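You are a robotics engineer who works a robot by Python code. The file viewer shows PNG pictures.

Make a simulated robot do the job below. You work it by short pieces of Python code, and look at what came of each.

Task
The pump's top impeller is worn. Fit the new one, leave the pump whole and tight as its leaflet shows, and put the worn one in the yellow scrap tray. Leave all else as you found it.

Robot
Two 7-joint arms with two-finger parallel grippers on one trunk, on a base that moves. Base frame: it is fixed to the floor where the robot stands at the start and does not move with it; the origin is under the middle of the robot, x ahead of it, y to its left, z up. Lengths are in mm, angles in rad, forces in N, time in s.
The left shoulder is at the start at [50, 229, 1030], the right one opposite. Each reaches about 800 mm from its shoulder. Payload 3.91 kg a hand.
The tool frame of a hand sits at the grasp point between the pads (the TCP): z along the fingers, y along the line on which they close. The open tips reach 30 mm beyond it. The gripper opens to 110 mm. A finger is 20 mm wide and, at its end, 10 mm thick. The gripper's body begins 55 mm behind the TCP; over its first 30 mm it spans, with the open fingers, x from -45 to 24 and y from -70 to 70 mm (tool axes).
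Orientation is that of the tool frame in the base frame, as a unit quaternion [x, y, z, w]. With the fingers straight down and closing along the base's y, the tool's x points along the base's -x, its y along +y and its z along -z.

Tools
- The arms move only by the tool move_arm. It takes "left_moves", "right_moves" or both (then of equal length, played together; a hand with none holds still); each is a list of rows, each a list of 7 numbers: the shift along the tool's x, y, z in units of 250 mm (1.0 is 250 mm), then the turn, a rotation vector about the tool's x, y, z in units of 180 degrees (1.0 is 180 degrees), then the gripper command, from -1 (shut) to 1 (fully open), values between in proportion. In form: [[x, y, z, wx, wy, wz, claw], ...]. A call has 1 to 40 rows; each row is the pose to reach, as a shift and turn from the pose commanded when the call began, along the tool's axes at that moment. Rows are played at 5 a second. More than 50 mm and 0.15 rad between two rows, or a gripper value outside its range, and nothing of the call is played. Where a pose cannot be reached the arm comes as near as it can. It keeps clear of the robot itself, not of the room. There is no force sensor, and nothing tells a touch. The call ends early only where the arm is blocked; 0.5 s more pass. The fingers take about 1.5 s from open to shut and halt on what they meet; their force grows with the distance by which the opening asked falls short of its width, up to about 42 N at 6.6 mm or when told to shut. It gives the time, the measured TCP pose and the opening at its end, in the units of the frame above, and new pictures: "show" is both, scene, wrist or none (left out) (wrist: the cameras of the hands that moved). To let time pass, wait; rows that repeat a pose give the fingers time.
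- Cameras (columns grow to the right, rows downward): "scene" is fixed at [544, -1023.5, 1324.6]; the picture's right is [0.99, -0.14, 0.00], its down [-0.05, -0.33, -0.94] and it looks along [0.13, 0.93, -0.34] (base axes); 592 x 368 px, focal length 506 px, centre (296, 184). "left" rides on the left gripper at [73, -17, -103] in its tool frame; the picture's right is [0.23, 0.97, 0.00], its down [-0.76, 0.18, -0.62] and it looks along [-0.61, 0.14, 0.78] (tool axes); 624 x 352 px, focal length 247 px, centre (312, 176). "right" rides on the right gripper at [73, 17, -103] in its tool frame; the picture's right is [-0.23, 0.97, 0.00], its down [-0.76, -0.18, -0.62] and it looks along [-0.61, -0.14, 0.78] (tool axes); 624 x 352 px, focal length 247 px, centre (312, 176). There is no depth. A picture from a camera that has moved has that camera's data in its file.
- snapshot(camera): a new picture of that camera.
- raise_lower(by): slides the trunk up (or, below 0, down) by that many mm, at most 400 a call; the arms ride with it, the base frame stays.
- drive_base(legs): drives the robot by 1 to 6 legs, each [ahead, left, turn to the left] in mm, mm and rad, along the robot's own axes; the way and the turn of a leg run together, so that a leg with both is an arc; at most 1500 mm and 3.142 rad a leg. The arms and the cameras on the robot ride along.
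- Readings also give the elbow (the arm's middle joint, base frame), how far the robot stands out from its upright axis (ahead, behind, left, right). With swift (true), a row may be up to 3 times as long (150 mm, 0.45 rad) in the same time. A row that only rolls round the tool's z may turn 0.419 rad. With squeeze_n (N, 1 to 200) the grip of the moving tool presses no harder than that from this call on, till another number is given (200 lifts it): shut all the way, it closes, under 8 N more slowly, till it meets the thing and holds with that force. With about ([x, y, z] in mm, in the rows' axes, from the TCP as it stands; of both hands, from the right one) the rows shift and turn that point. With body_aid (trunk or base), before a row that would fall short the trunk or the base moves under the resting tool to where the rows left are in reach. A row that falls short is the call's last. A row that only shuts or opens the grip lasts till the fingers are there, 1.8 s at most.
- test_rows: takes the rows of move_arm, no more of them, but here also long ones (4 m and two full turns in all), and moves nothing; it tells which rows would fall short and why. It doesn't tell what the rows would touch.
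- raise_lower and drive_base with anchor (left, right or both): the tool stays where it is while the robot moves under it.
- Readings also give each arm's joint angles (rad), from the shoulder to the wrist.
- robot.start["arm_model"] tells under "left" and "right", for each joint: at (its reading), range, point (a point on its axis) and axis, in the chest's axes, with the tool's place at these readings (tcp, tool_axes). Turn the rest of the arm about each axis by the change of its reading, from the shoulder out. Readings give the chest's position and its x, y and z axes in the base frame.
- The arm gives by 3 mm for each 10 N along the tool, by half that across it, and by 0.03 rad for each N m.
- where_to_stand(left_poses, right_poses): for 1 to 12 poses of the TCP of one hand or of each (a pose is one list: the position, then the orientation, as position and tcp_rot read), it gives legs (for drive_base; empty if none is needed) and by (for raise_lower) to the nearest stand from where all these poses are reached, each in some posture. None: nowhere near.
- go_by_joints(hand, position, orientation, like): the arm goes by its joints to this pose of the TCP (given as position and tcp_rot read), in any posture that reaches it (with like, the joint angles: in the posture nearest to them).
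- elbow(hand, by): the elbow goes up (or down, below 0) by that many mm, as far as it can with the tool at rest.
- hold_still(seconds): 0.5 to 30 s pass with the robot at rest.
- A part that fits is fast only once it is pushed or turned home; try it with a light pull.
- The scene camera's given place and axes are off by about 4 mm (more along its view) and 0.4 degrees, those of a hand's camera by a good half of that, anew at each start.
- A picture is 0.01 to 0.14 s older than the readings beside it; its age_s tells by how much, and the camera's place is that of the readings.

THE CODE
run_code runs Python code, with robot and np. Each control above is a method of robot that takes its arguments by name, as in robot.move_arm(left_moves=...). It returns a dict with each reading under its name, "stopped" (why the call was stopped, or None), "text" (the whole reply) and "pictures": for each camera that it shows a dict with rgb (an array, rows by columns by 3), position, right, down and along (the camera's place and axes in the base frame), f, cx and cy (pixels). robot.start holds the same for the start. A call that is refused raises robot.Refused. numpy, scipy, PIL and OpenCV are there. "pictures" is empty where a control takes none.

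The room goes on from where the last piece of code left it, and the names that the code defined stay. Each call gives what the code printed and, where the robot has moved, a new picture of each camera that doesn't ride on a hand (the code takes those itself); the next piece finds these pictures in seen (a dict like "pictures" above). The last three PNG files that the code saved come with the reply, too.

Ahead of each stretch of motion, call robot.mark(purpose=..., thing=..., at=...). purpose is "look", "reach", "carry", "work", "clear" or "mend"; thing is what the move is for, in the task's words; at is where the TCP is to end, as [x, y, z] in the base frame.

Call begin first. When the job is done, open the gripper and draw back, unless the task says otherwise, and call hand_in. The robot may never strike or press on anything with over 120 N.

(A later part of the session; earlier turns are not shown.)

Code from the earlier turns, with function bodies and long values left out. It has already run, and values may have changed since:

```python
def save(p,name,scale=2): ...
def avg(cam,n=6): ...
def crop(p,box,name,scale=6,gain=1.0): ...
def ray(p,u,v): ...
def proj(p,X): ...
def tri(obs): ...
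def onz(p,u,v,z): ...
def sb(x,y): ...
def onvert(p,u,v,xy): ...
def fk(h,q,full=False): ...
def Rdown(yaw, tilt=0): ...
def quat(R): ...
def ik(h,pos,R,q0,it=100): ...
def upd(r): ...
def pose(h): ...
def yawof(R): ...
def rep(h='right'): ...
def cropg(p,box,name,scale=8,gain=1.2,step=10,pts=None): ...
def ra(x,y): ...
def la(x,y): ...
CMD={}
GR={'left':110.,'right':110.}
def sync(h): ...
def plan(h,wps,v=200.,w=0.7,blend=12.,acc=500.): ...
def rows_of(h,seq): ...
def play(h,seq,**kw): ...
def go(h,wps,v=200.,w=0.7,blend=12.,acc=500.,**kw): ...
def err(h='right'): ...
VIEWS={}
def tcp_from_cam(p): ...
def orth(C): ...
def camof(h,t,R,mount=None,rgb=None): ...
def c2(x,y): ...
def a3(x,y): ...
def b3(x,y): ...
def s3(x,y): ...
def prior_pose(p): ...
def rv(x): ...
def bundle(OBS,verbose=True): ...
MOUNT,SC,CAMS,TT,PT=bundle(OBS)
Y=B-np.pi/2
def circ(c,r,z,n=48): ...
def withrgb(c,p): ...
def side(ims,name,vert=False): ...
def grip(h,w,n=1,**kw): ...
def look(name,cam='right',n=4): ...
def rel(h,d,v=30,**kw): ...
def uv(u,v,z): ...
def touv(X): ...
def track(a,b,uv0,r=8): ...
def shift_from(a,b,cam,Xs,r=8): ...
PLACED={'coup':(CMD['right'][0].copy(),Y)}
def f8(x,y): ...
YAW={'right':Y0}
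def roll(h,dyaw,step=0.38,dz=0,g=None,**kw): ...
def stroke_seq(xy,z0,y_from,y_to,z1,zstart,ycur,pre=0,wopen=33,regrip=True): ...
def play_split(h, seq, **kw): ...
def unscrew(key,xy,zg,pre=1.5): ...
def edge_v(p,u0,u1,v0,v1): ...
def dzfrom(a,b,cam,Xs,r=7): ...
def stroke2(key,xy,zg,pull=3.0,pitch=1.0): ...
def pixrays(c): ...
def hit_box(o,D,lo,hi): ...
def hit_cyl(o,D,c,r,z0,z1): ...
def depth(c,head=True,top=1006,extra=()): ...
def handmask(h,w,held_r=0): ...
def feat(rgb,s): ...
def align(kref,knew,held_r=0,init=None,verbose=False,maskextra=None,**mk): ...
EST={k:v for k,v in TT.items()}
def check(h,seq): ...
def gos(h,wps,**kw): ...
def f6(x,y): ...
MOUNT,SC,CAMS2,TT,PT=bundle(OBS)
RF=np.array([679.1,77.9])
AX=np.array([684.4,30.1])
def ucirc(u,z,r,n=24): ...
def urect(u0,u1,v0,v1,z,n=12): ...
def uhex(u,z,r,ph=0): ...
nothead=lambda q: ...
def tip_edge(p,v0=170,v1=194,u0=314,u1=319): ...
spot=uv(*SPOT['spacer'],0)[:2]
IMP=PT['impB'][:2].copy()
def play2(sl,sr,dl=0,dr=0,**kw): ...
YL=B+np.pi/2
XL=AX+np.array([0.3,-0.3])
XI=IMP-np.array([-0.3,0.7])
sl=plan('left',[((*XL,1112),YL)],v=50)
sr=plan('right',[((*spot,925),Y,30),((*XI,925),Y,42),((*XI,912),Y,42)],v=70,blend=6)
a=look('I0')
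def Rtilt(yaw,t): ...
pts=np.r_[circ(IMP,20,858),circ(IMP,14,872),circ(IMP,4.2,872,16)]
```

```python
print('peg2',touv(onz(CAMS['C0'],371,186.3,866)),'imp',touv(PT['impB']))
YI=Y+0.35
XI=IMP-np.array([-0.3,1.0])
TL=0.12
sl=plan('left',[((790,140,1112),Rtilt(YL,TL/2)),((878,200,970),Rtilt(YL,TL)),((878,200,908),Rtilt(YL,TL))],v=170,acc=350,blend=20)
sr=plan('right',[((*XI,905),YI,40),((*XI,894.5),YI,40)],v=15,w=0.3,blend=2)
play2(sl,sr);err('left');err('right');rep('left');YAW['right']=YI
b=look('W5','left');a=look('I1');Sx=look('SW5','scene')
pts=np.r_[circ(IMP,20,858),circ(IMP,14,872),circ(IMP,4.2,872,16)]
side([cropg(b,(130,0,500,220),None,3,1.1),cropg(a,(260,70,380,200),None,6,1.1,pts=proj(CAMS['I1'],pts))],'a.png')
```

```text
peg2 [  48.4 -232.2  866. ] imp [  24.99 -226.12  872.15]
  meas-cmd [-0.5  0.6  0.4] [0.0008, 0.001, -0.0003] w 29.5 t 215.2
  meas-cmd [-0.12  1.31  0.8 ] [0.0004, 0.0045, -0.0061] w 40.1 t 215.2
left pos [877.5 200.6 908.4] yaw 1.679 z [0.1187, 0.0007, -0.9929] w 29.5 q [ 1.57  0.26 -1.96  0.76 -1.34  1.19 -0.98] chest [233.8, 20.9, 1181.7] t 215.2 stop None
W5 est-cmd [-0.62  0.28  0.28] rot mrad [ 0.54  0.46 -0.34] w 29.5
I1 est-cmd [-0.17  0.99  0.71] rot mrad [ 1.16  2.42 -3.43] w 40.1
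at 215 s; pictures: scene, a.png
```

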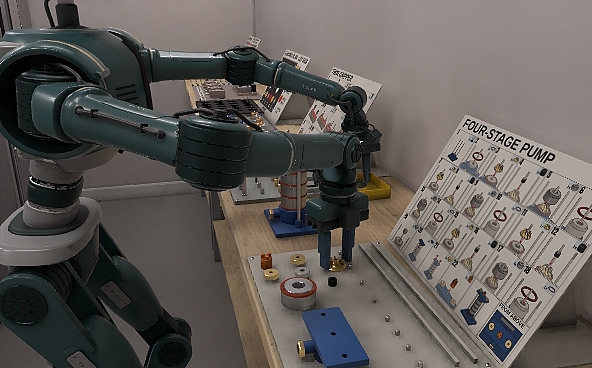

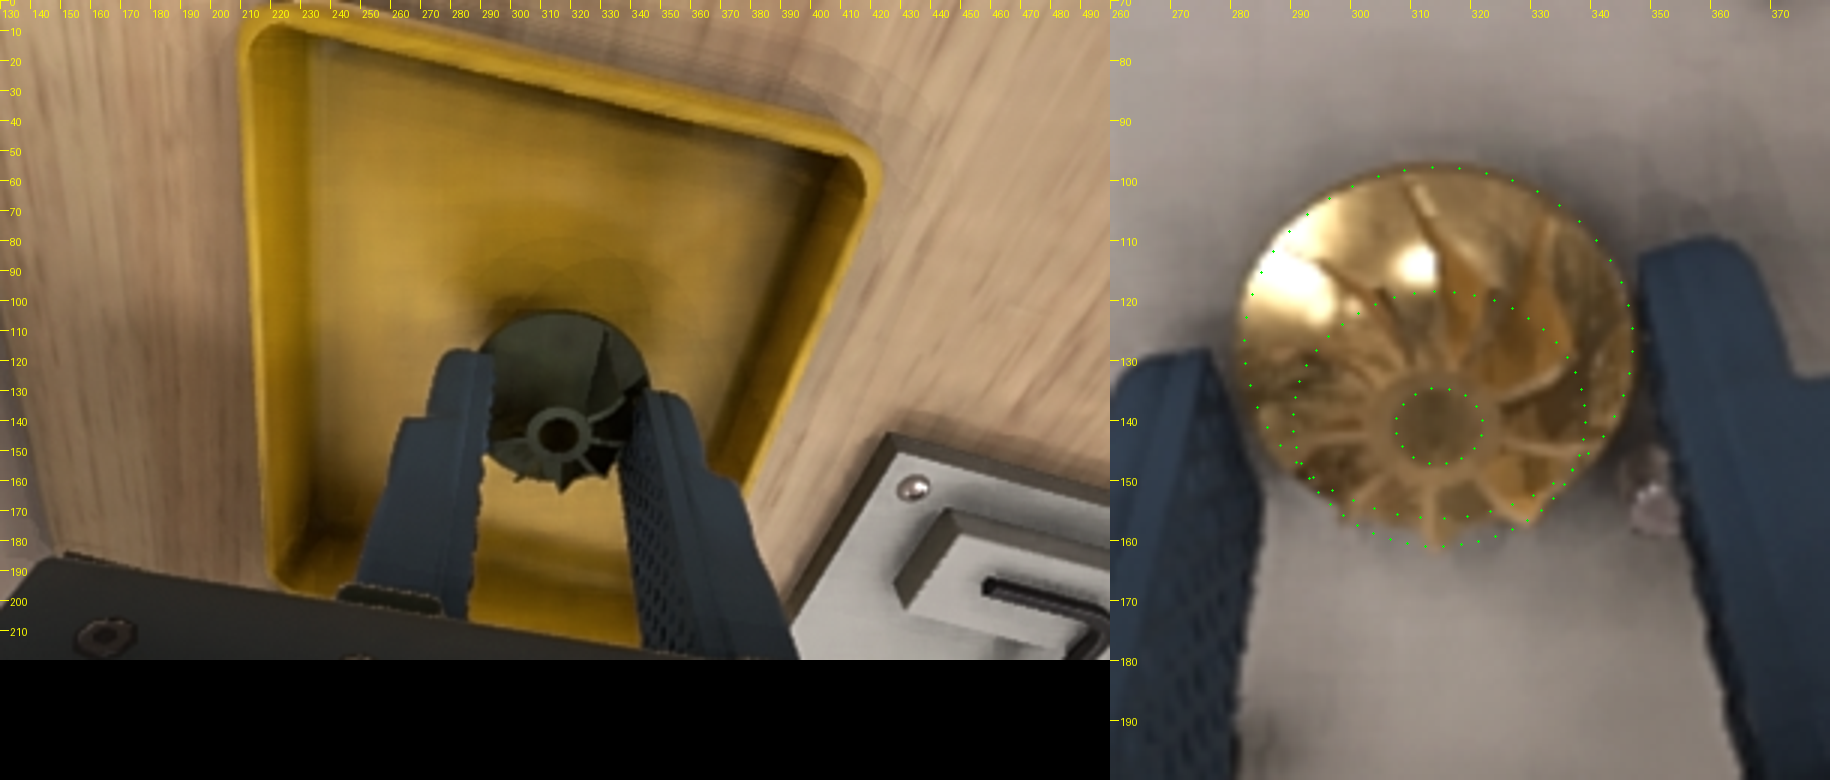

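```python
sl=plan('left',[((878,200,893.5),Rtilt(YL,TL))],v=20)
play2(sl,[(CMD['right'][0],CMD['right'][1],GR['right'])]);err('left');look('W6','left')
robot.mark(purpose='reach',thing="new impeller",at=[*IMP,895])
play2([(CMD['left'][0],CMD['left'][1],42)],[(CMD['right'][0],CMD['right'][1],0)],squeeze_n=30);err('left');err('right')
look('W7','left');a=look('I2')
side([cropg(VIEWS['W6'],(240,70,400,220),None,4,1.1),cropg(VIEWS['W7'],(240,70,400,220),None,4,1.1),cropg(a,(260,70,380,200),None,5,1.1,pts=proj(CAMS['I1'],pts))],'a.png')
```

```text
meas-cmd [ 0.1 -1.  -0.6] [-0.0007, 0.0024, -0.0003] w 29.5 t 216.3
W6 est-cmd [ 0.16 -0.05 -0.49] rot mrad [-0.06  1.3  -1.07] w 29.5
  meas-cmd [-0.3  0.  -0.3] [-0.0007, 0.0024, -0.0003] w 42.6 t 217.3
  meas-cmd [-0.02  1.21  0.8 ] [0.0004, 0.0045, -0.0061] w 29.0 t 217.3
W7 est-cmd [-0.45  0.25  0.04] rot mrad [ 0.37  1.18 -0.74] w 42.6
I2 est-cmd [-0.15  0.92  0.72] rot mrad [ 1.09  2.51 -3.49] w 29.0
at 217 s; pictures: scene, a.png
```

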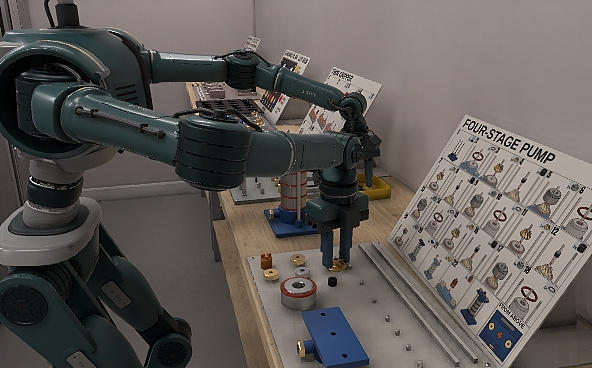

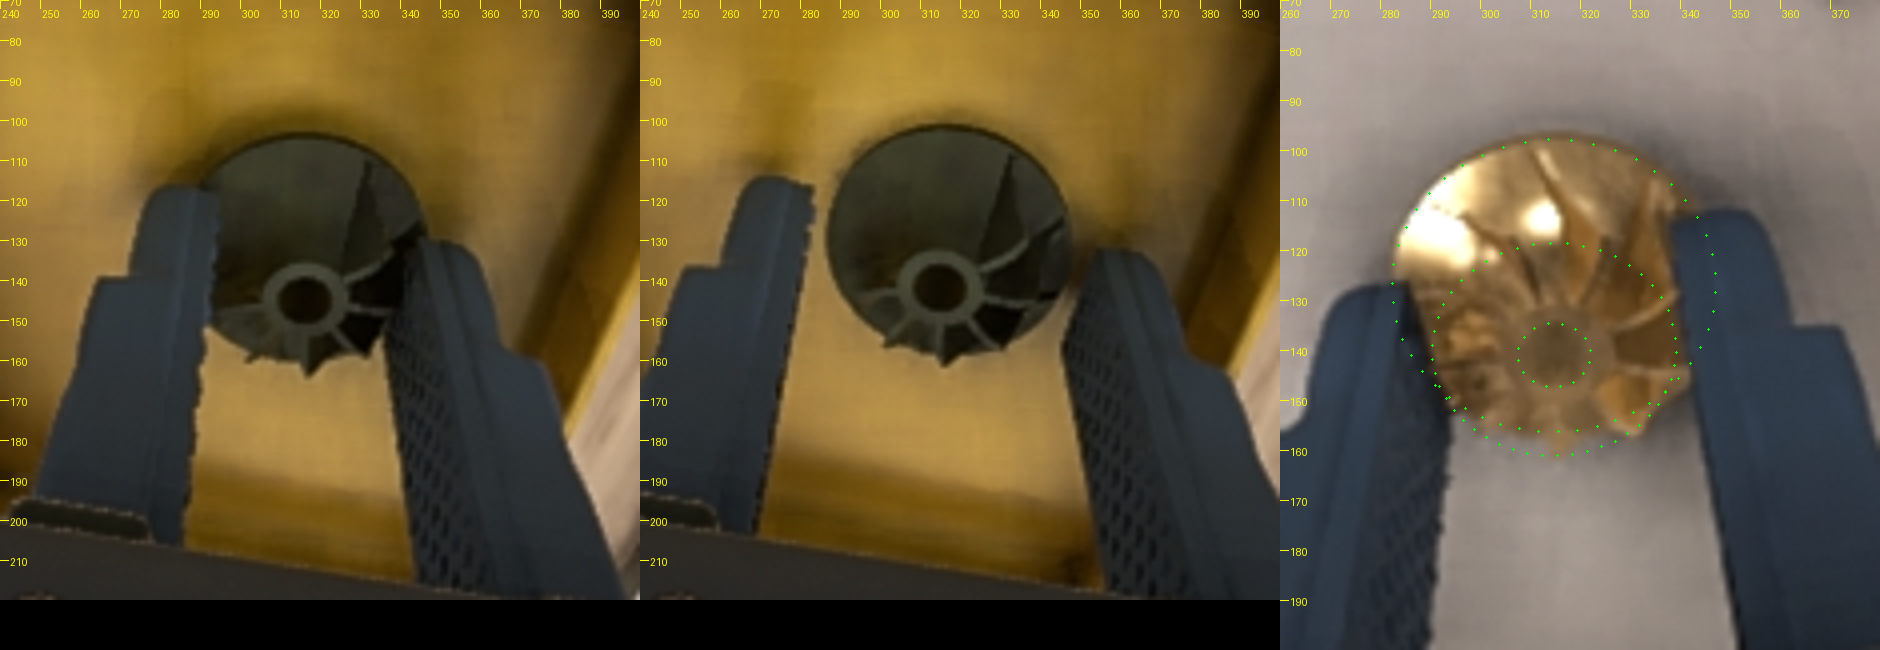

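```python
robot.mark(purpose='carry',thing="new impeller",at=[*AX,1023])
XP=np.array([684.4,29.3])
sl=plan('left',[((875,200,960),Rtilt(YL,TL),45),((760,230,1120),Rdown(1.2),55),((540,260,1200),Rdown(0.6),60)],v=200,acc=400,blend=20)
sr=plan('right',[((*XI,960),YI),(uv(15,-190,1100),Y+0.1),(uv(0,-60,1122),Y),((*XP,1122),Y),((*XP,1106),Y)],v=150,acc=350,blend=9)
print(len(sl),len(sr))
play2(sl,sr);err('left');err('right');YAW['right']=Y
a=look('I3');Sx=look('SI3','scene')
farmask=lambda q:(q[...,2]<865)&(q[...,1]>-140)
align('P3','I3',held_r=22,head=False,top=979,maskextra=lambda q:(q[...,1]>-140)&((q[...,2]<975)|(np.hypot(q[...,0],q[...,1])>24)))
t,R=EST['I3']
held=np.array([t+R@np.r_[q[:2],q[2]] for q in np.r_[circ((0,0),20,37),circ((0,0),4.2,23,16)]])
pts=np.r_[circ(AX,30,979),circ(RF,2,1055,12),held]
side([cropg(a,(260,20,370,200),None,6,1.1,pts=proj(CAMS['I3'],pts)),cropg(Sx,(272,105,316,180),None,14,1.4)],'a.png')
```

```text
16 17
  meas-cmd [0.2 0.2 1.4] [0.0019, 0.0006, -0.0052] w 60.3 t 221.3
  meas-cmd [ 0.1 -0.9  0.2] [0.0071, -0.001, 0.0024] w 29.0 t 221.3
I3 est-cmd [ 0.09 -0.38  0.24] rot mrad [ 4.93 -1.06  1.67] w 29.0
I3 vs P3 shift [1.13 0.5  4.96] | pos [ 685.71   30.18 1106.81] -cmd [1.31 0.88 0.81] rot-cmd [4.9  1.99 2.24] rms 0.072
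at 221 s; pictures: scene, a.png
```

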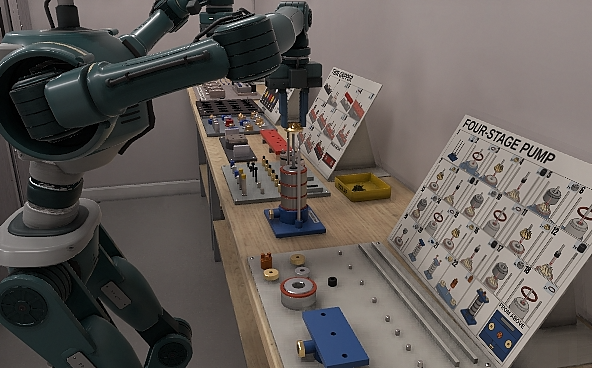

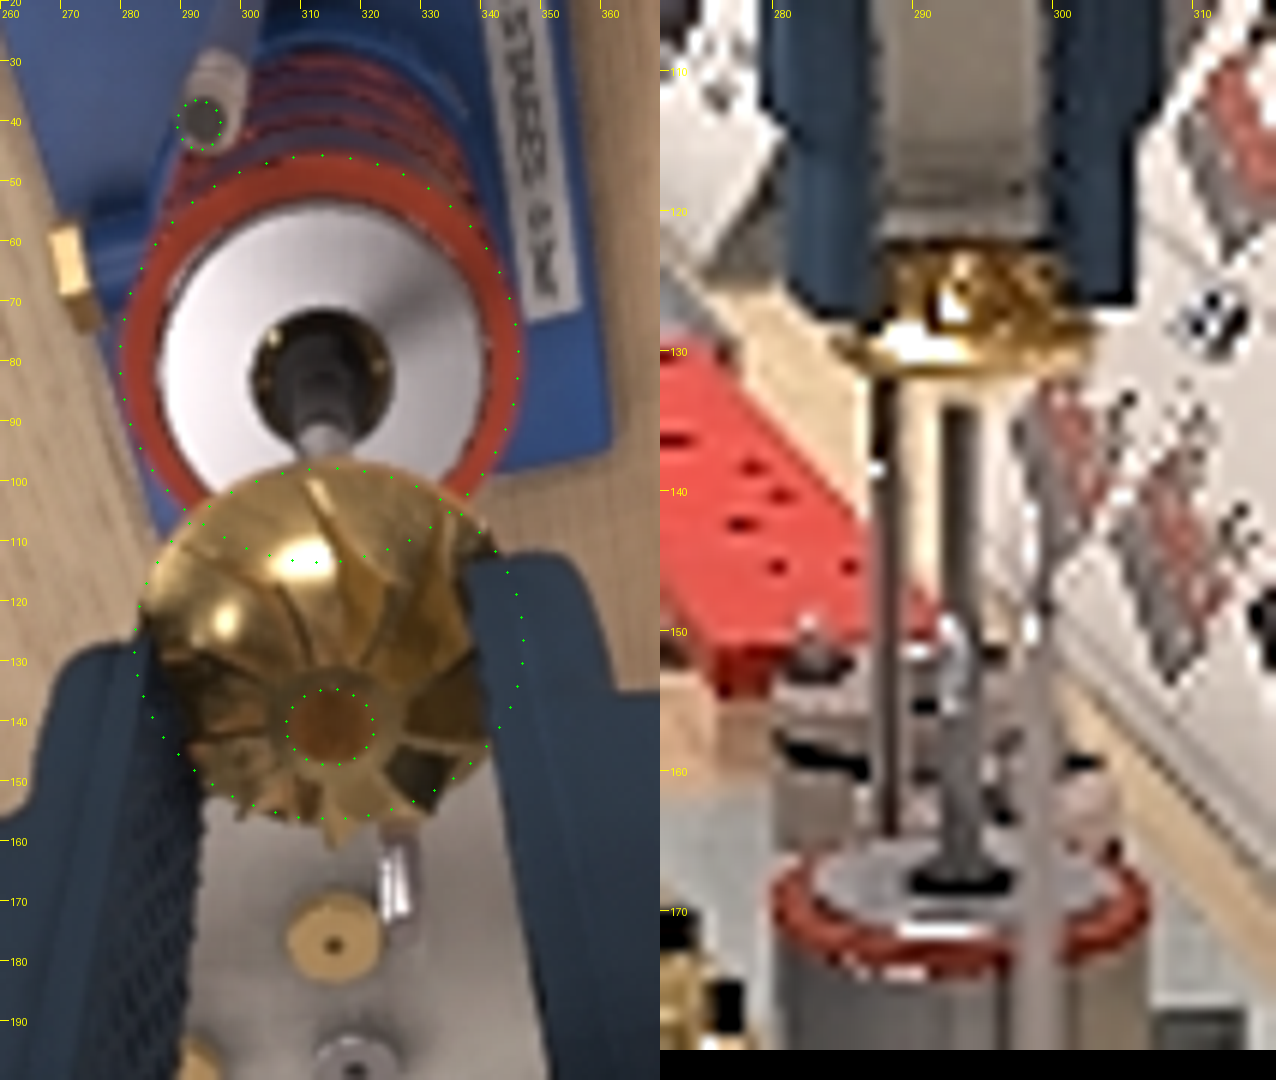

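```python
XP=np.array([683.4,29.3])
pumpmask=lambda q:(q[...,1]>-140)&((q[...,2]<975)|(np.hypot(q[...,0],q[...,1])>24))
gos('right',[((*XP,1102),Y),((*XP,1070),Y)],v=30,blend=1.5);err()
a=look('I4');align('I3','I4',held_r=22,head=False,top=979,maskextra=pumpmask)
t,R=EST['I4'];held=np.array([t+R@q for q in np.r_[circ((0,0),20,37),circ((0,0),4.2,23,16)]])
cropg(a,(260,20,370,200),'a.png',6,1.1,pts=proj(CAMS['I4'],np.r_[circ(AX,30,979),circ(RF,2,1055,12),circ(AX,2,1059,12),held]))
```

```text
meas-cmd [-0.8  0.4  0.8] [0.0071, -0.001, 0.0024] w 29.0 t 223.1
I4 est-cmd [-0.39  0.55  0.75] rot mrad [ 4.89 -0.72  1.49] w 29.0
I4 vs I3 shift [ -1.81   0.57 -35.61] | pos [ 683.89   30.75 1071.2 ] -cmd [0.49 1.45 1.2 ] rot-cmd [5.44 1.19 1.33] rms 0.092
at 223 s; pictures: scene, a.png
```

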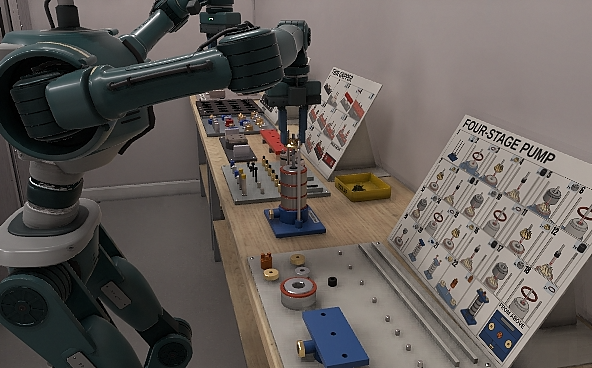

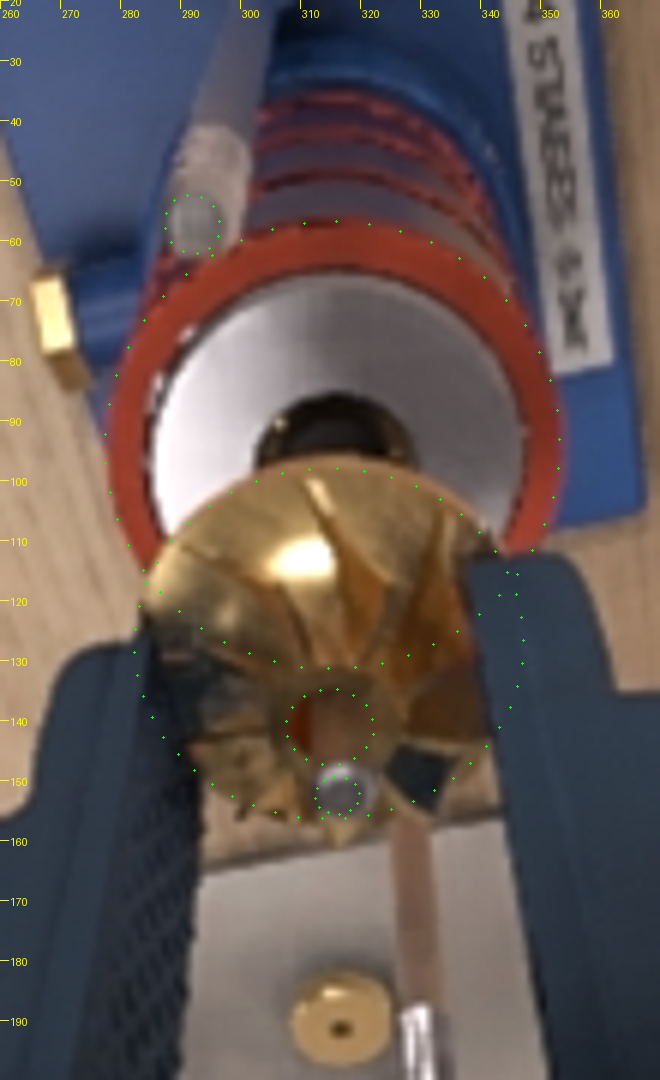

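```python
XP=np.array([684.2,28.9])
gos('right',[((*XP,1067),Y),((*XP,1030),Y)],v=22,blend=1);err()
a=look('I5');align('I4','I5',held_r=22,head=False,top=979,maskextra=pumpmask)
t,R=EST['I5'];held=np.array([t+R@q for q in np.r_[circ((0,0),20,37),circ((0,0),4.2,23,16)]])
cropg(a,(260,50,370,220),'a.png',6,1.1,pts=proj(CAMS['I5'],np.r_[circ(AX,30,979),circ(RF,2,1055,12),circ(AX,2,1059,12),held]))
```

```text
meas-cmd [-1.  -0.1  0.4] [0.0086, -0.0024, 0.0024] w 29.0 t 225.3
I5 est-cmd [-0.64 -0.05  0.86] rot mrad [ 5.69 -1.33  1.46] w 29.0
I5 vs I4 shift [  0.16  -0.67 -40.2 ] | pos [ 684.05   30.08 1031.  ] -cmd [-0.15  1.18  1.  ] rot-cmd [ 6.28 -0.83  2.65] rms 0.106
at 225 s; pictures: scene, a.png
```

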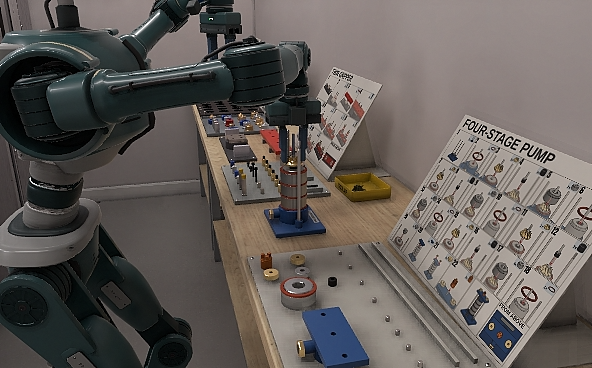

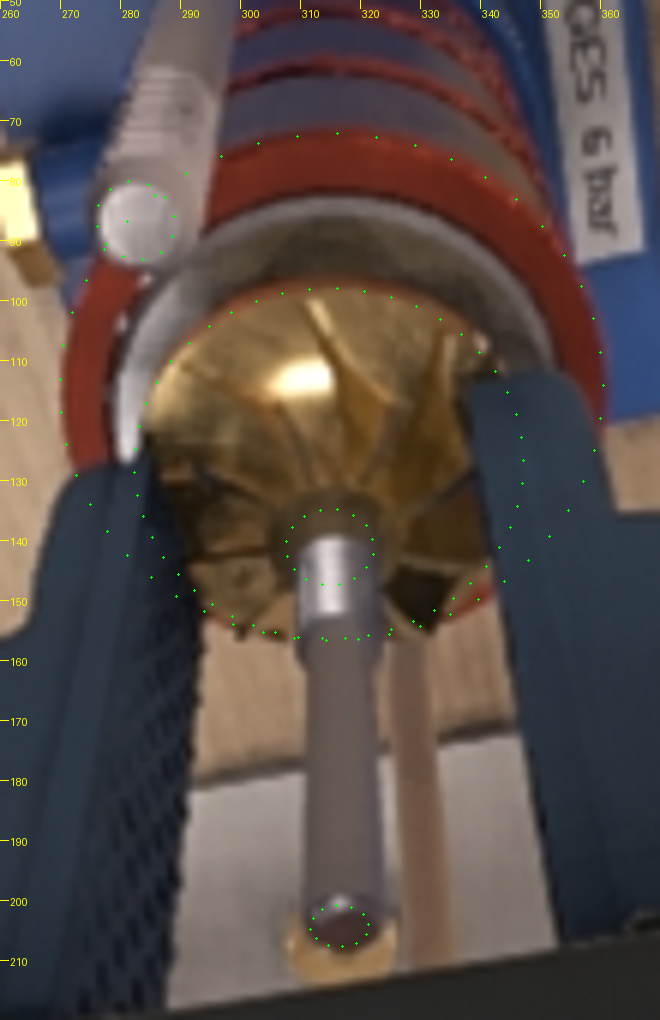

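```python
robot.mark(purpose='work',thing="new impeller",at=[*AX,1022.5])
gos('right',[((684.5,29.1,1018.5),Y)],v=15);err()
a=look('I6');align('I5','I6',held_r=22,head=False,top=979,maskextra=pumpmask);Sx=look('SI6','scene')
t,R=EST['I6'];held=np.array([t+R@q for q in np.r_[circ((0,0),20,37),circ((0,0),4.2,23,16)]])
side([cropg(a,(260,50,370,220),None,6,1.1,pts=proj(CAMS['I6'],np.r_[circ(AX,30,979),circ(RF,2,1055,12),circ(AX,2,1059,12),held])),cropg(Sx,(275,145,312,180),None,16,1.4),cropg(VIEWS['SP3'],(275,145,312,180),None,16,1.4)],'a.png')
```

```text
meas-cmd [-0.9  0.3  5. ] [0.0086, -0.0024, 0.0024] w 29.0 t 226.3
I6 est-cmd [-0.45  0.31  3.74] rot mrad [ 5.38 -2.11  1.94] w 29.0
I6 vs I5 shift [-0.    0.06 -7.57] | pos [ 684.05   30.13 1023.43] -cmd [-0.45  1.03  4.93] rot-cmd [ 6.35 -2.06  3.42] rms 0.053
at 226 s; pictures: scene, a.png
```

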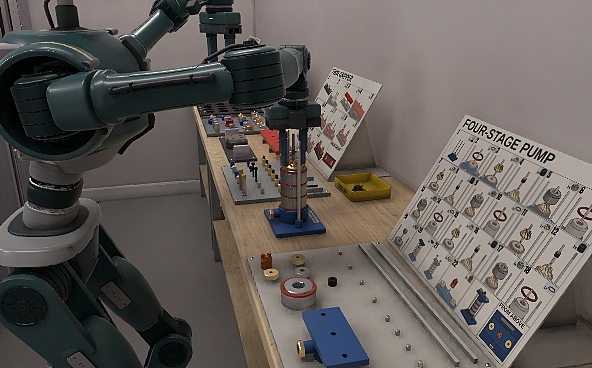

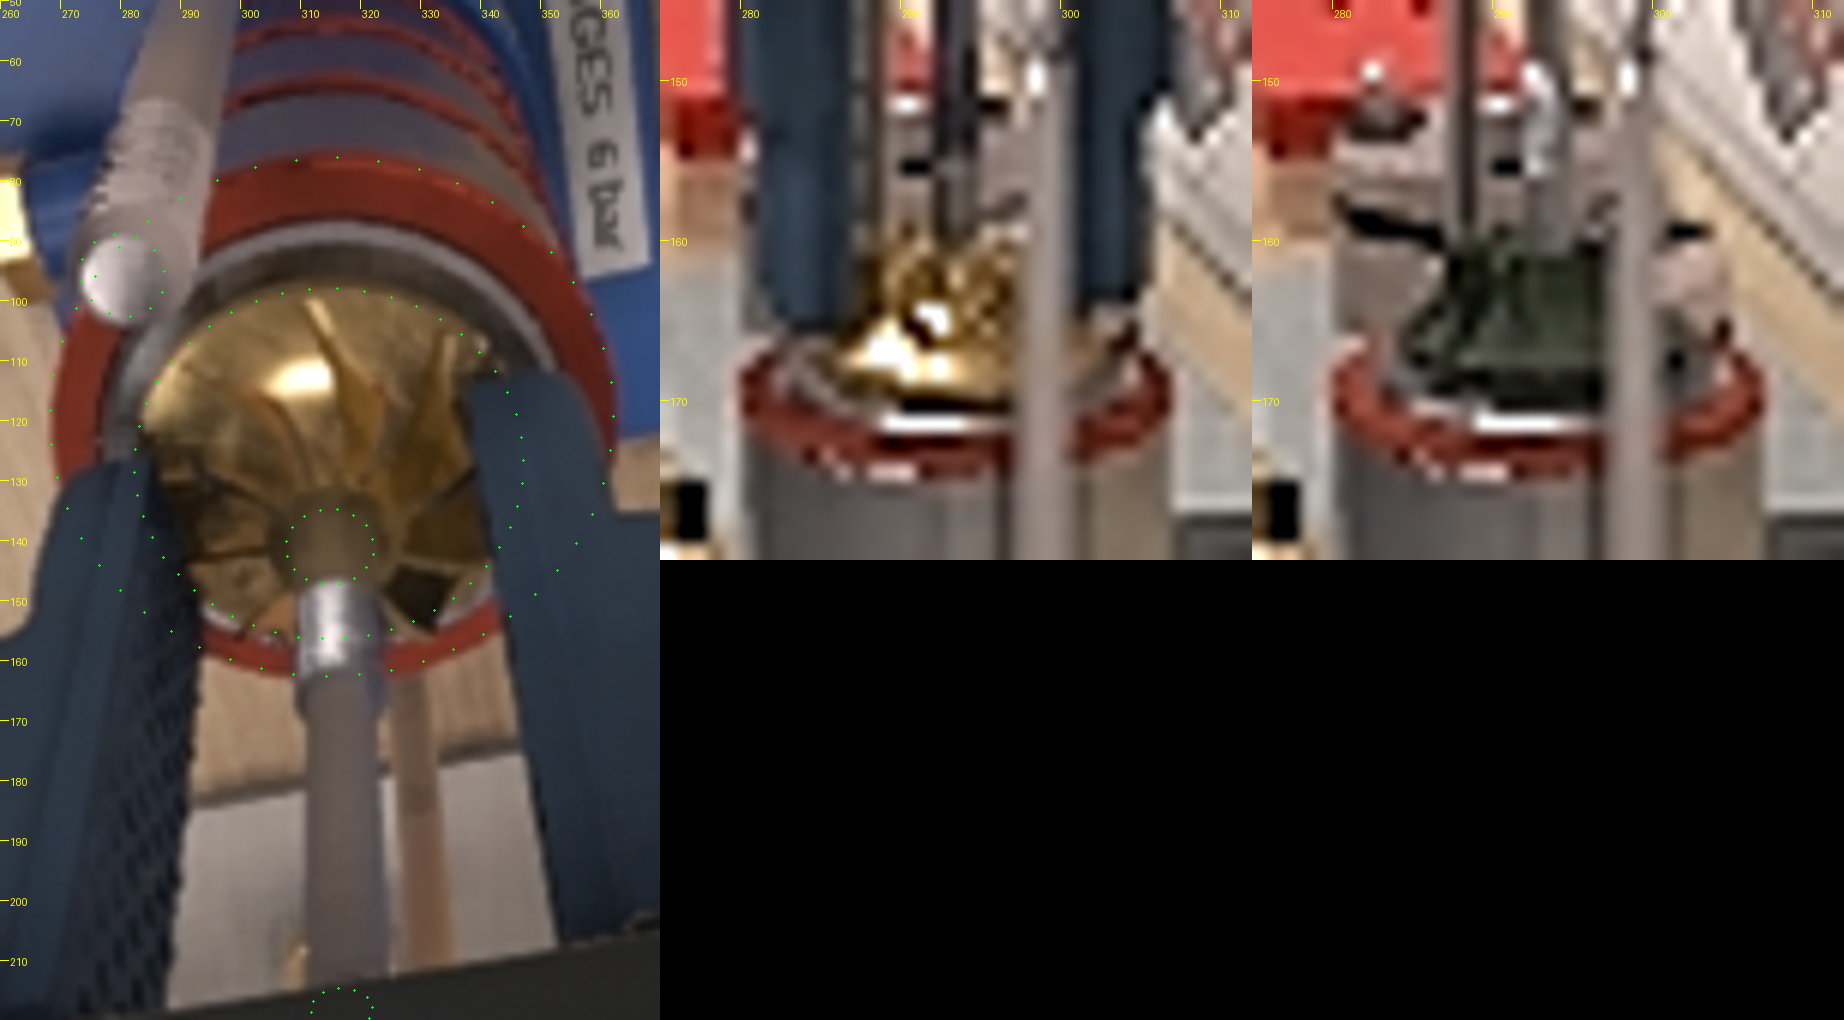

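```python
robot.mark(purpose='clear',thing="new impeller",at=[*AX,1100])
p=np.array([684.5,29.1,1022.6]);play('right',[(p,Rdown(Y),0),(p,Rdown(Y),40)])
look('I7')
sp=PLACED['spacer'][0]
robot.mark(purpose='reach',thing="spacer",at=sp.tolist())
gos('right',[((684.5,29.1,1112),Y,38),(uv(0,-130,1118),Y,32),((*sp[:2],1000),Y,27),((*sp[:2],899),Y,27)],v=190,blend=9);err()
a=look('P7')
def inhand(k,u,v,z):
    tc=camof(VIEWS[k]['cam'],np.zeros(3),np.eye(3));o,d=ray(tc,u,v);return o+d*(z-o[2])/d[2]
def toolpts(circles,h='right'):
    tc=camof(h,np.zeros(3),np.eye(3));return proj(tc,np.concatenate([circ((0,0),r,z,n) for r,z,n in circles]))
side([cropg(VIEWS['P2'],(280,100,350,170),None,8,1.8,pts=toolpts([(7.5,20.3,24),(7.5,32,24)])),cropg(VIEWS['P6'],(280,100,350,170),None,8,1.5,pts=toolpts([(7.5,20.3,24),(7.5,32,24)])),cropg(a,(280,100,350,170),None,8,1.5,pts=toolpts([(7.5,31,24),(7.5,42.7,24)]))],'a.png')
```

```text
I7 est-cmd [-0.44  0.34  0.7 ] rot mrad [-1.43 -0.63  1.47] w 40.4
  meas-cmd [-1.02  1.24 -0.8 ] [0.0046, -0.0068, 0.0024] w 27.4 t 231.2
P7 est-cmd [-0.42  0.65 -0.63] rot mrad [ 3.19 -3.32  2.58] w 27.4
at 231 s; pictures: scene, a.png
```

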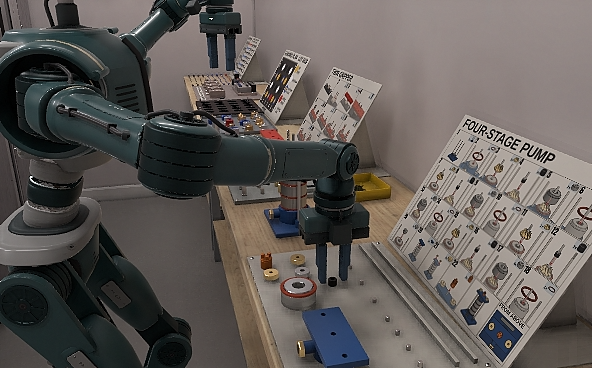

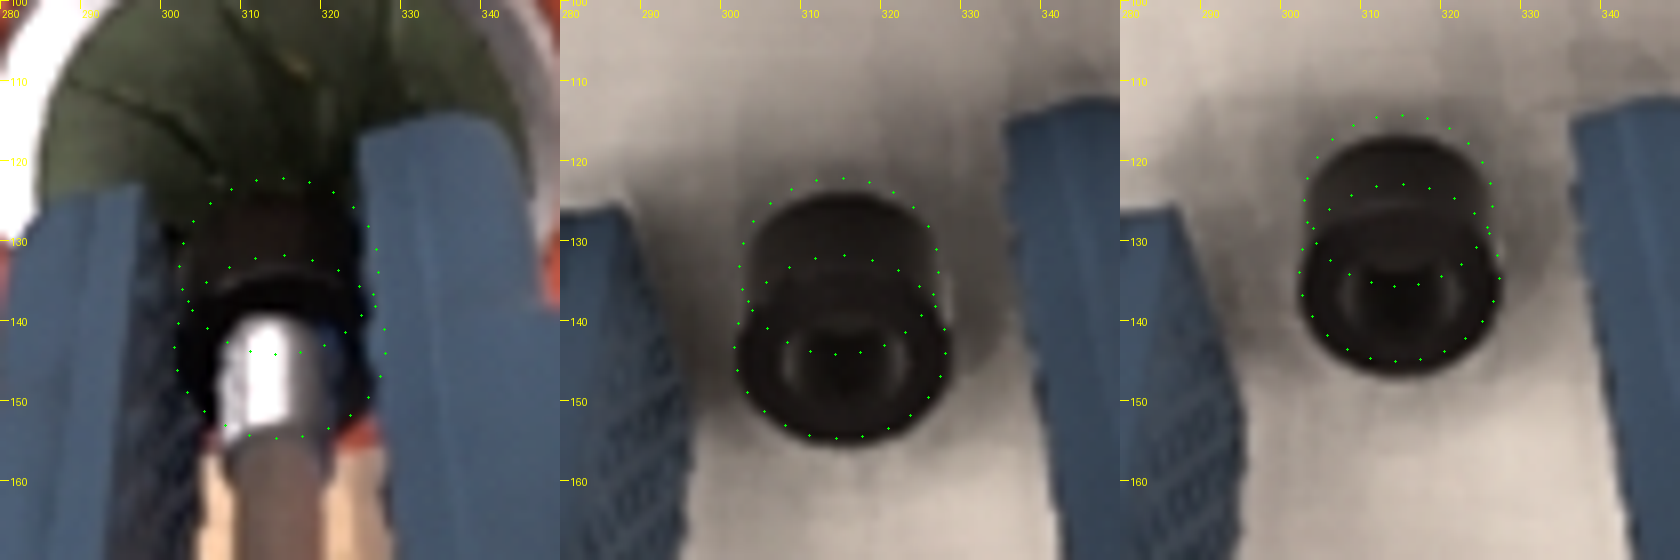

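```python
gos('right',[((sp[0],sp[1]-0.4,888.9),Y,26)],v=25)
grip('right',0,squeeze_n=25);err();look('P8')
robot.mark(purpose='carry',thing="spacer",at=[*AX,1032])
XP=np.array([684.0,29.2])
gos('right',[((*sp[:2],960),Y),(uv(0,-190,1100),Y),(uv(0,-60,1118),Y),((*XP,1118),Y),((*XP,1100),Y)],v=170,acc=400,blend=9);err()
a=look('P9');align('I3','P9',held_r=22,head=False,top=979,maskextra=pumpmask)
side([cropg(VIEWS[k_],(280,70,350,170),None,8,1.5,pts=np.r_[toolpts([(7.5,20,24),(7.5,31.5,24)]),proj(CAMS[k_],circ(AX,3,1057,16))]) for k_ in ['P3','P9']],'a.png')
```

```text
meas-cmd [ 0.38  1.74 -0.3 ] [0.0016, -0.0042, 0.0024] w 14.1 t 233.5
P8 est-cmd [0.08 0.7  0.32] rot mrad [ 1.95 -2.75  1.18] w 14.1
  meas-cmd [ 0.5  1.2 -0.8] [0.0028, 0.0002, 0.0024] w 14.1 t 237.1
P9 est-cmd [0.31 0.67 0.02] rot mrad [2.99 0.35 1.5 ] w 14.1
P9 vs I3 shift [ 0.23  0.53 -6.52] | pos [ 685.94   30.71 1100.28] -cmd [1.94 1.51 0.28] rot-cmd [2.44 4.47 2.33] rms 0.059
at 237 s; pictures: scene, a.png
```

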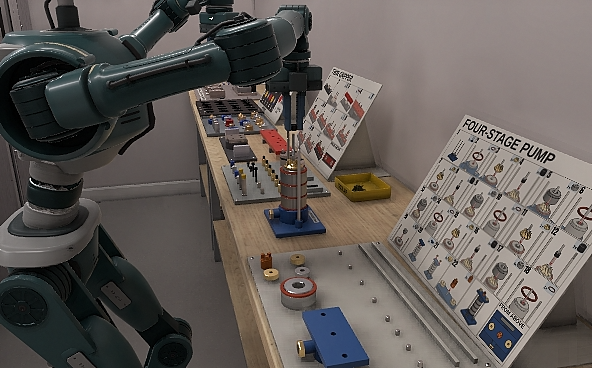

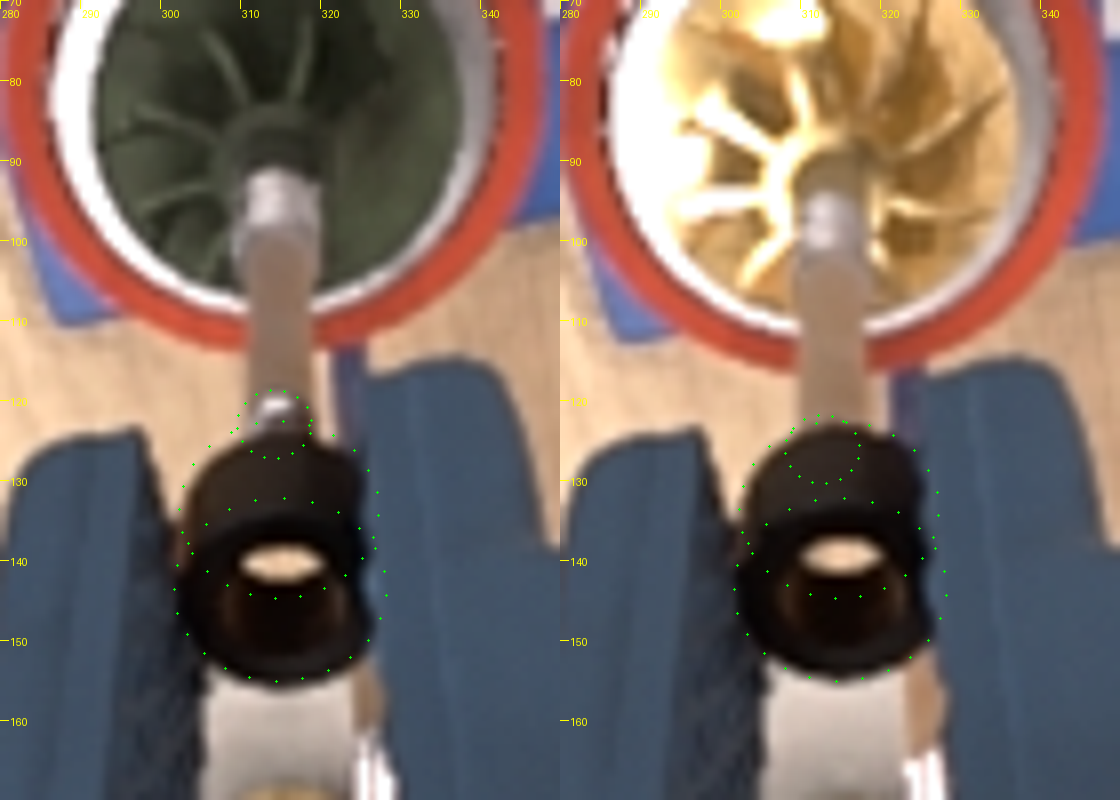

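```python
XP=np.array([683.4,28.5])
gos('right',[((*XP,1097),Y),((*XP,1064),Y)],v=30,blend=1);err()
a=look('P10');align('I4','P10',held_r=22,head=False,top=979,maskextra=pumpmask)
cropg(a,(280,90,350,180),'a.png',10,1.5,pts=np.r_[toolpts([(7.5,20,24),(4.2,20,16)]),proj(CAMS['P10'],circ(AX,2,1059,16))])
```

```text
meas-cmd [-0.9  1.2 -0.5] [0.0015, -0.0013, 0.0024] w 14.1 t 238.8
P10 est-cmd [-0.28  0.54 -0.29] rot mrad [2.31 0.36 1.51] w 14.1
P10 vs I4 shift [ 0.09 -0.69 -6.55] | pos [ 683.98   30.07 1064.65] -cmd [0.58 1.57 0.65] rot-cmd [3.5  3.75 1.87] rms 0.059
at 239 s; pictures: scene, a.png
```

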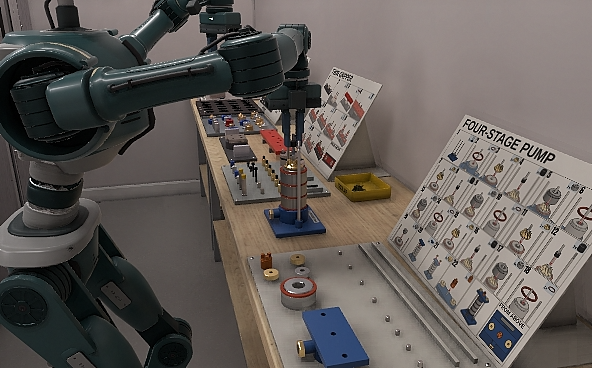

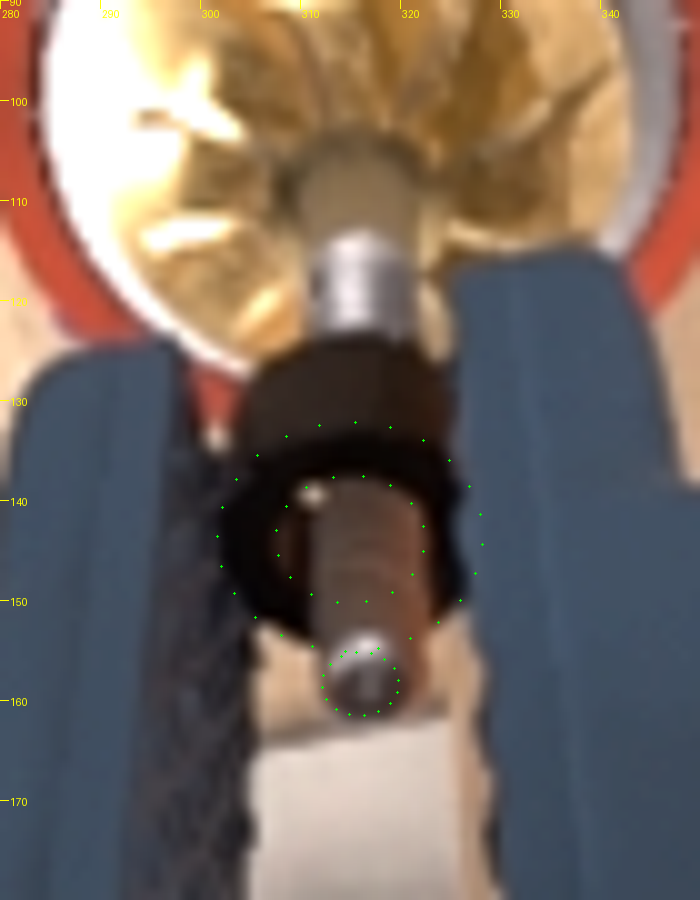

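```python
robot.mark(purpose='work',thing="spacer",at=[*AX,1032])
XP=np.array([684.3,28.8])
gos('right',[((*XP,1061),Y),((*XP,1028.8),Y)],v=22,blend=1);err()
a=look('P11');EST['P2']=None;align('P1','P2',held_r=22,head=False,top=979,maskextra=pumpmask);align('P2','P11',held_r=22,head=False,top=979,maskextra=pumpmask)
side([cropg(VIEWS[k_],(280,100,350,215),None,9,1.7,step=5) for k_ in ['P2','P11']],'a.png')
```

```text
meas-cmd [0.1 1.6 4.2] [0.0073, -0.0039, 0.0024] w 14.1 t 240.8
P11 est-cmd [0.33 1.18 3.18] rot mrad [ 5.28 -2.03  1.69] w 14.1
P2 vs P1 shift [-0.53  0.02  0.4 ] | pos [ 685.26   30.8  1032.52] -cmd [0.36 1.   0.52] rot-cmd [0.36 4.9  1.08] rms 0.039
P11 vs P2 shift [-0.27 -0.56  0.69] | pos [ 685.     30.24 1033.21] -cmd [0.7  1.44 4.41] rot-cmd [7.11 0.41 3.44] rms 0.060
at 241 s; pictures: scene, a.png
```

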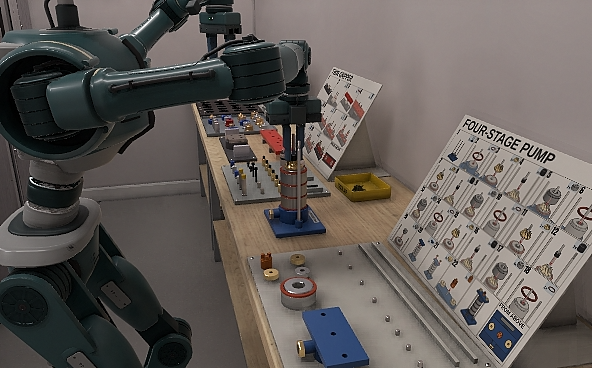

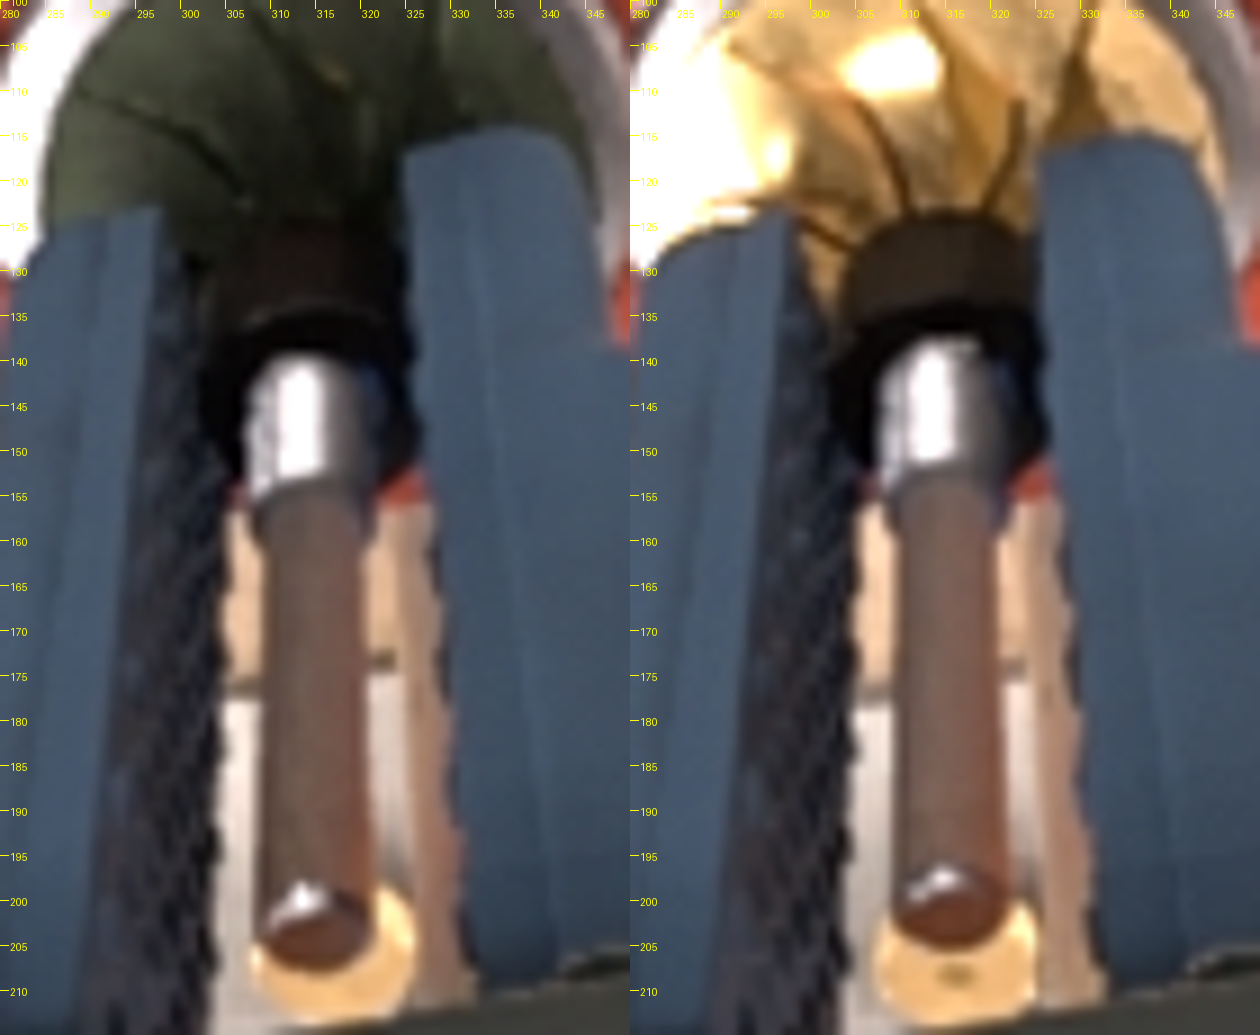

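```python
robot.mark(purpose='clear',thing="spacer",at=[*AX,1100])
p=np.r_[XP,1032.3];play('right',[(p,Rdown(Y),0),(p,Rdown(Y),26)])
sp=PLACED['casing'][0]
robot.mark(purpose='reach',thing="top stage casing",at=sp.tolist())
gos('right',[((*XP,1112),Y,30),(uv(-15,-130,1118),Y,50),((*sp[:2],1000),Y,68),((*sp[:2],925),Y,68)],v=190,blend=9);err()
a=look('C8')
side([cropg(VIEWS['C2'],(250,60,380,205),None,5,1.2,pts=toolpts([(30,8.5,48),(10.5,5,24)])),cropg(VIEWS['C7'],(250,60,380,205),None,5,1.2,pts=toolpts([(30,9.5,48),(10.5,6,24)])),cropg(a,(250,60,380,205),None,5,1.2,pts=toolpts([(30,9.5+31.8,48),(10.5,6+31.8,24)]))],'a.png')
```

```text
meas-cmd [ 0.7   1.78 -0.7 ] [0.0043, -0.0012, -0.0005] w 68.4 t 245.5
C8 est-cmd [ 0.48  1.31 -0.26] rot mrad [ 2.29 -0.44 -0.32] w 68.4
at 246 s; pictures: scene, a.png
```

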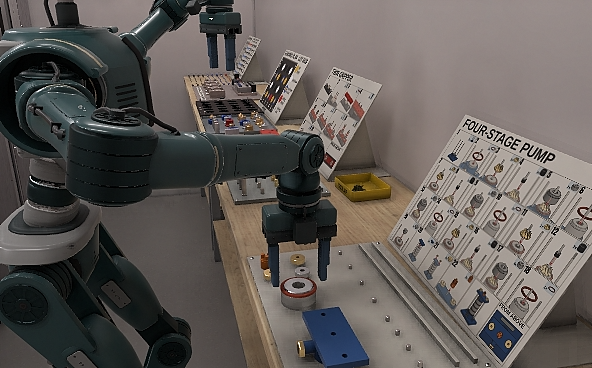

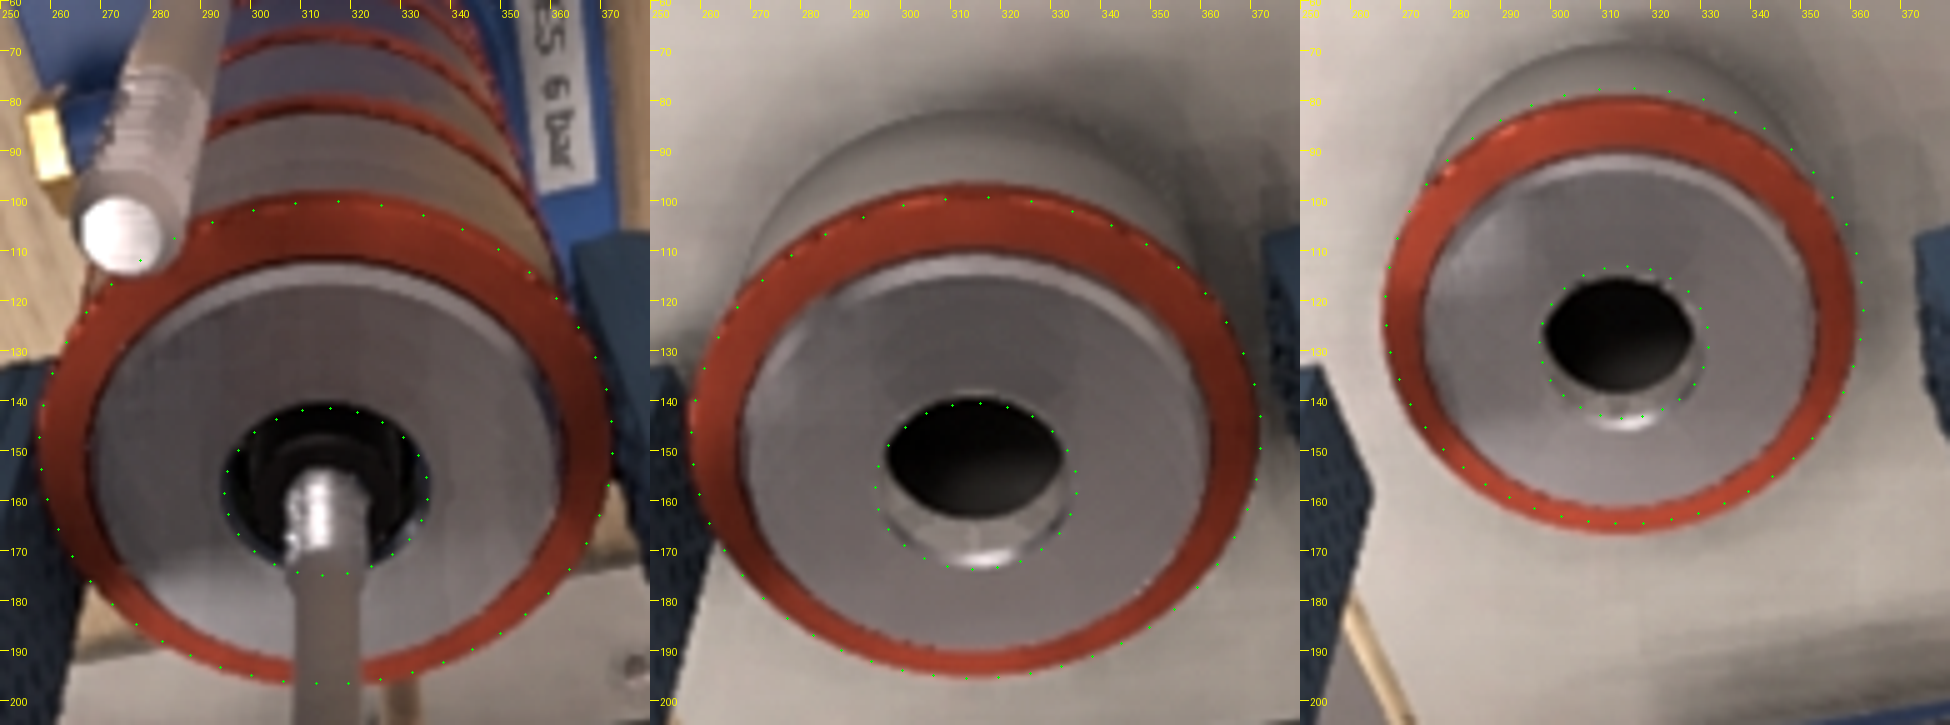

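```python
gos('right',[((sp[0]-0.5,sp[1]-1.3,892.2),Y,67)],v=50);err()
look('C9')
grip('right',0,squeeze_n=200);err();look('C10')
side([cropg(VIEWS[k_],(250,70,380,205),None,5,1.2,pts=toolpts([(30,8.5,48),(10.5,5,24)])) for k_ in ['C4','C9','C10']],'a.png')
```

```text
meas-cmd [ 0.1   2.68 -0.4 ] [0.0028, 0.0002, -0.0005] w 67.2 t 246.9
C9 est-cmd [0.37 1.44 0.26] rot mrad [ 1.51  0.35 -0.  ] w 67.2
  meas-cmd [-0.2   2.58 -0.1 ] [0.0028, 0.0002, -0.0005] w 59.0 t 247.9
C10 est-cmd [0.18 1.37 0.46] rot mrad [ 1.51  0.21 -0.01] w 59.0
at 248 s; pictures: scene, a.png
```

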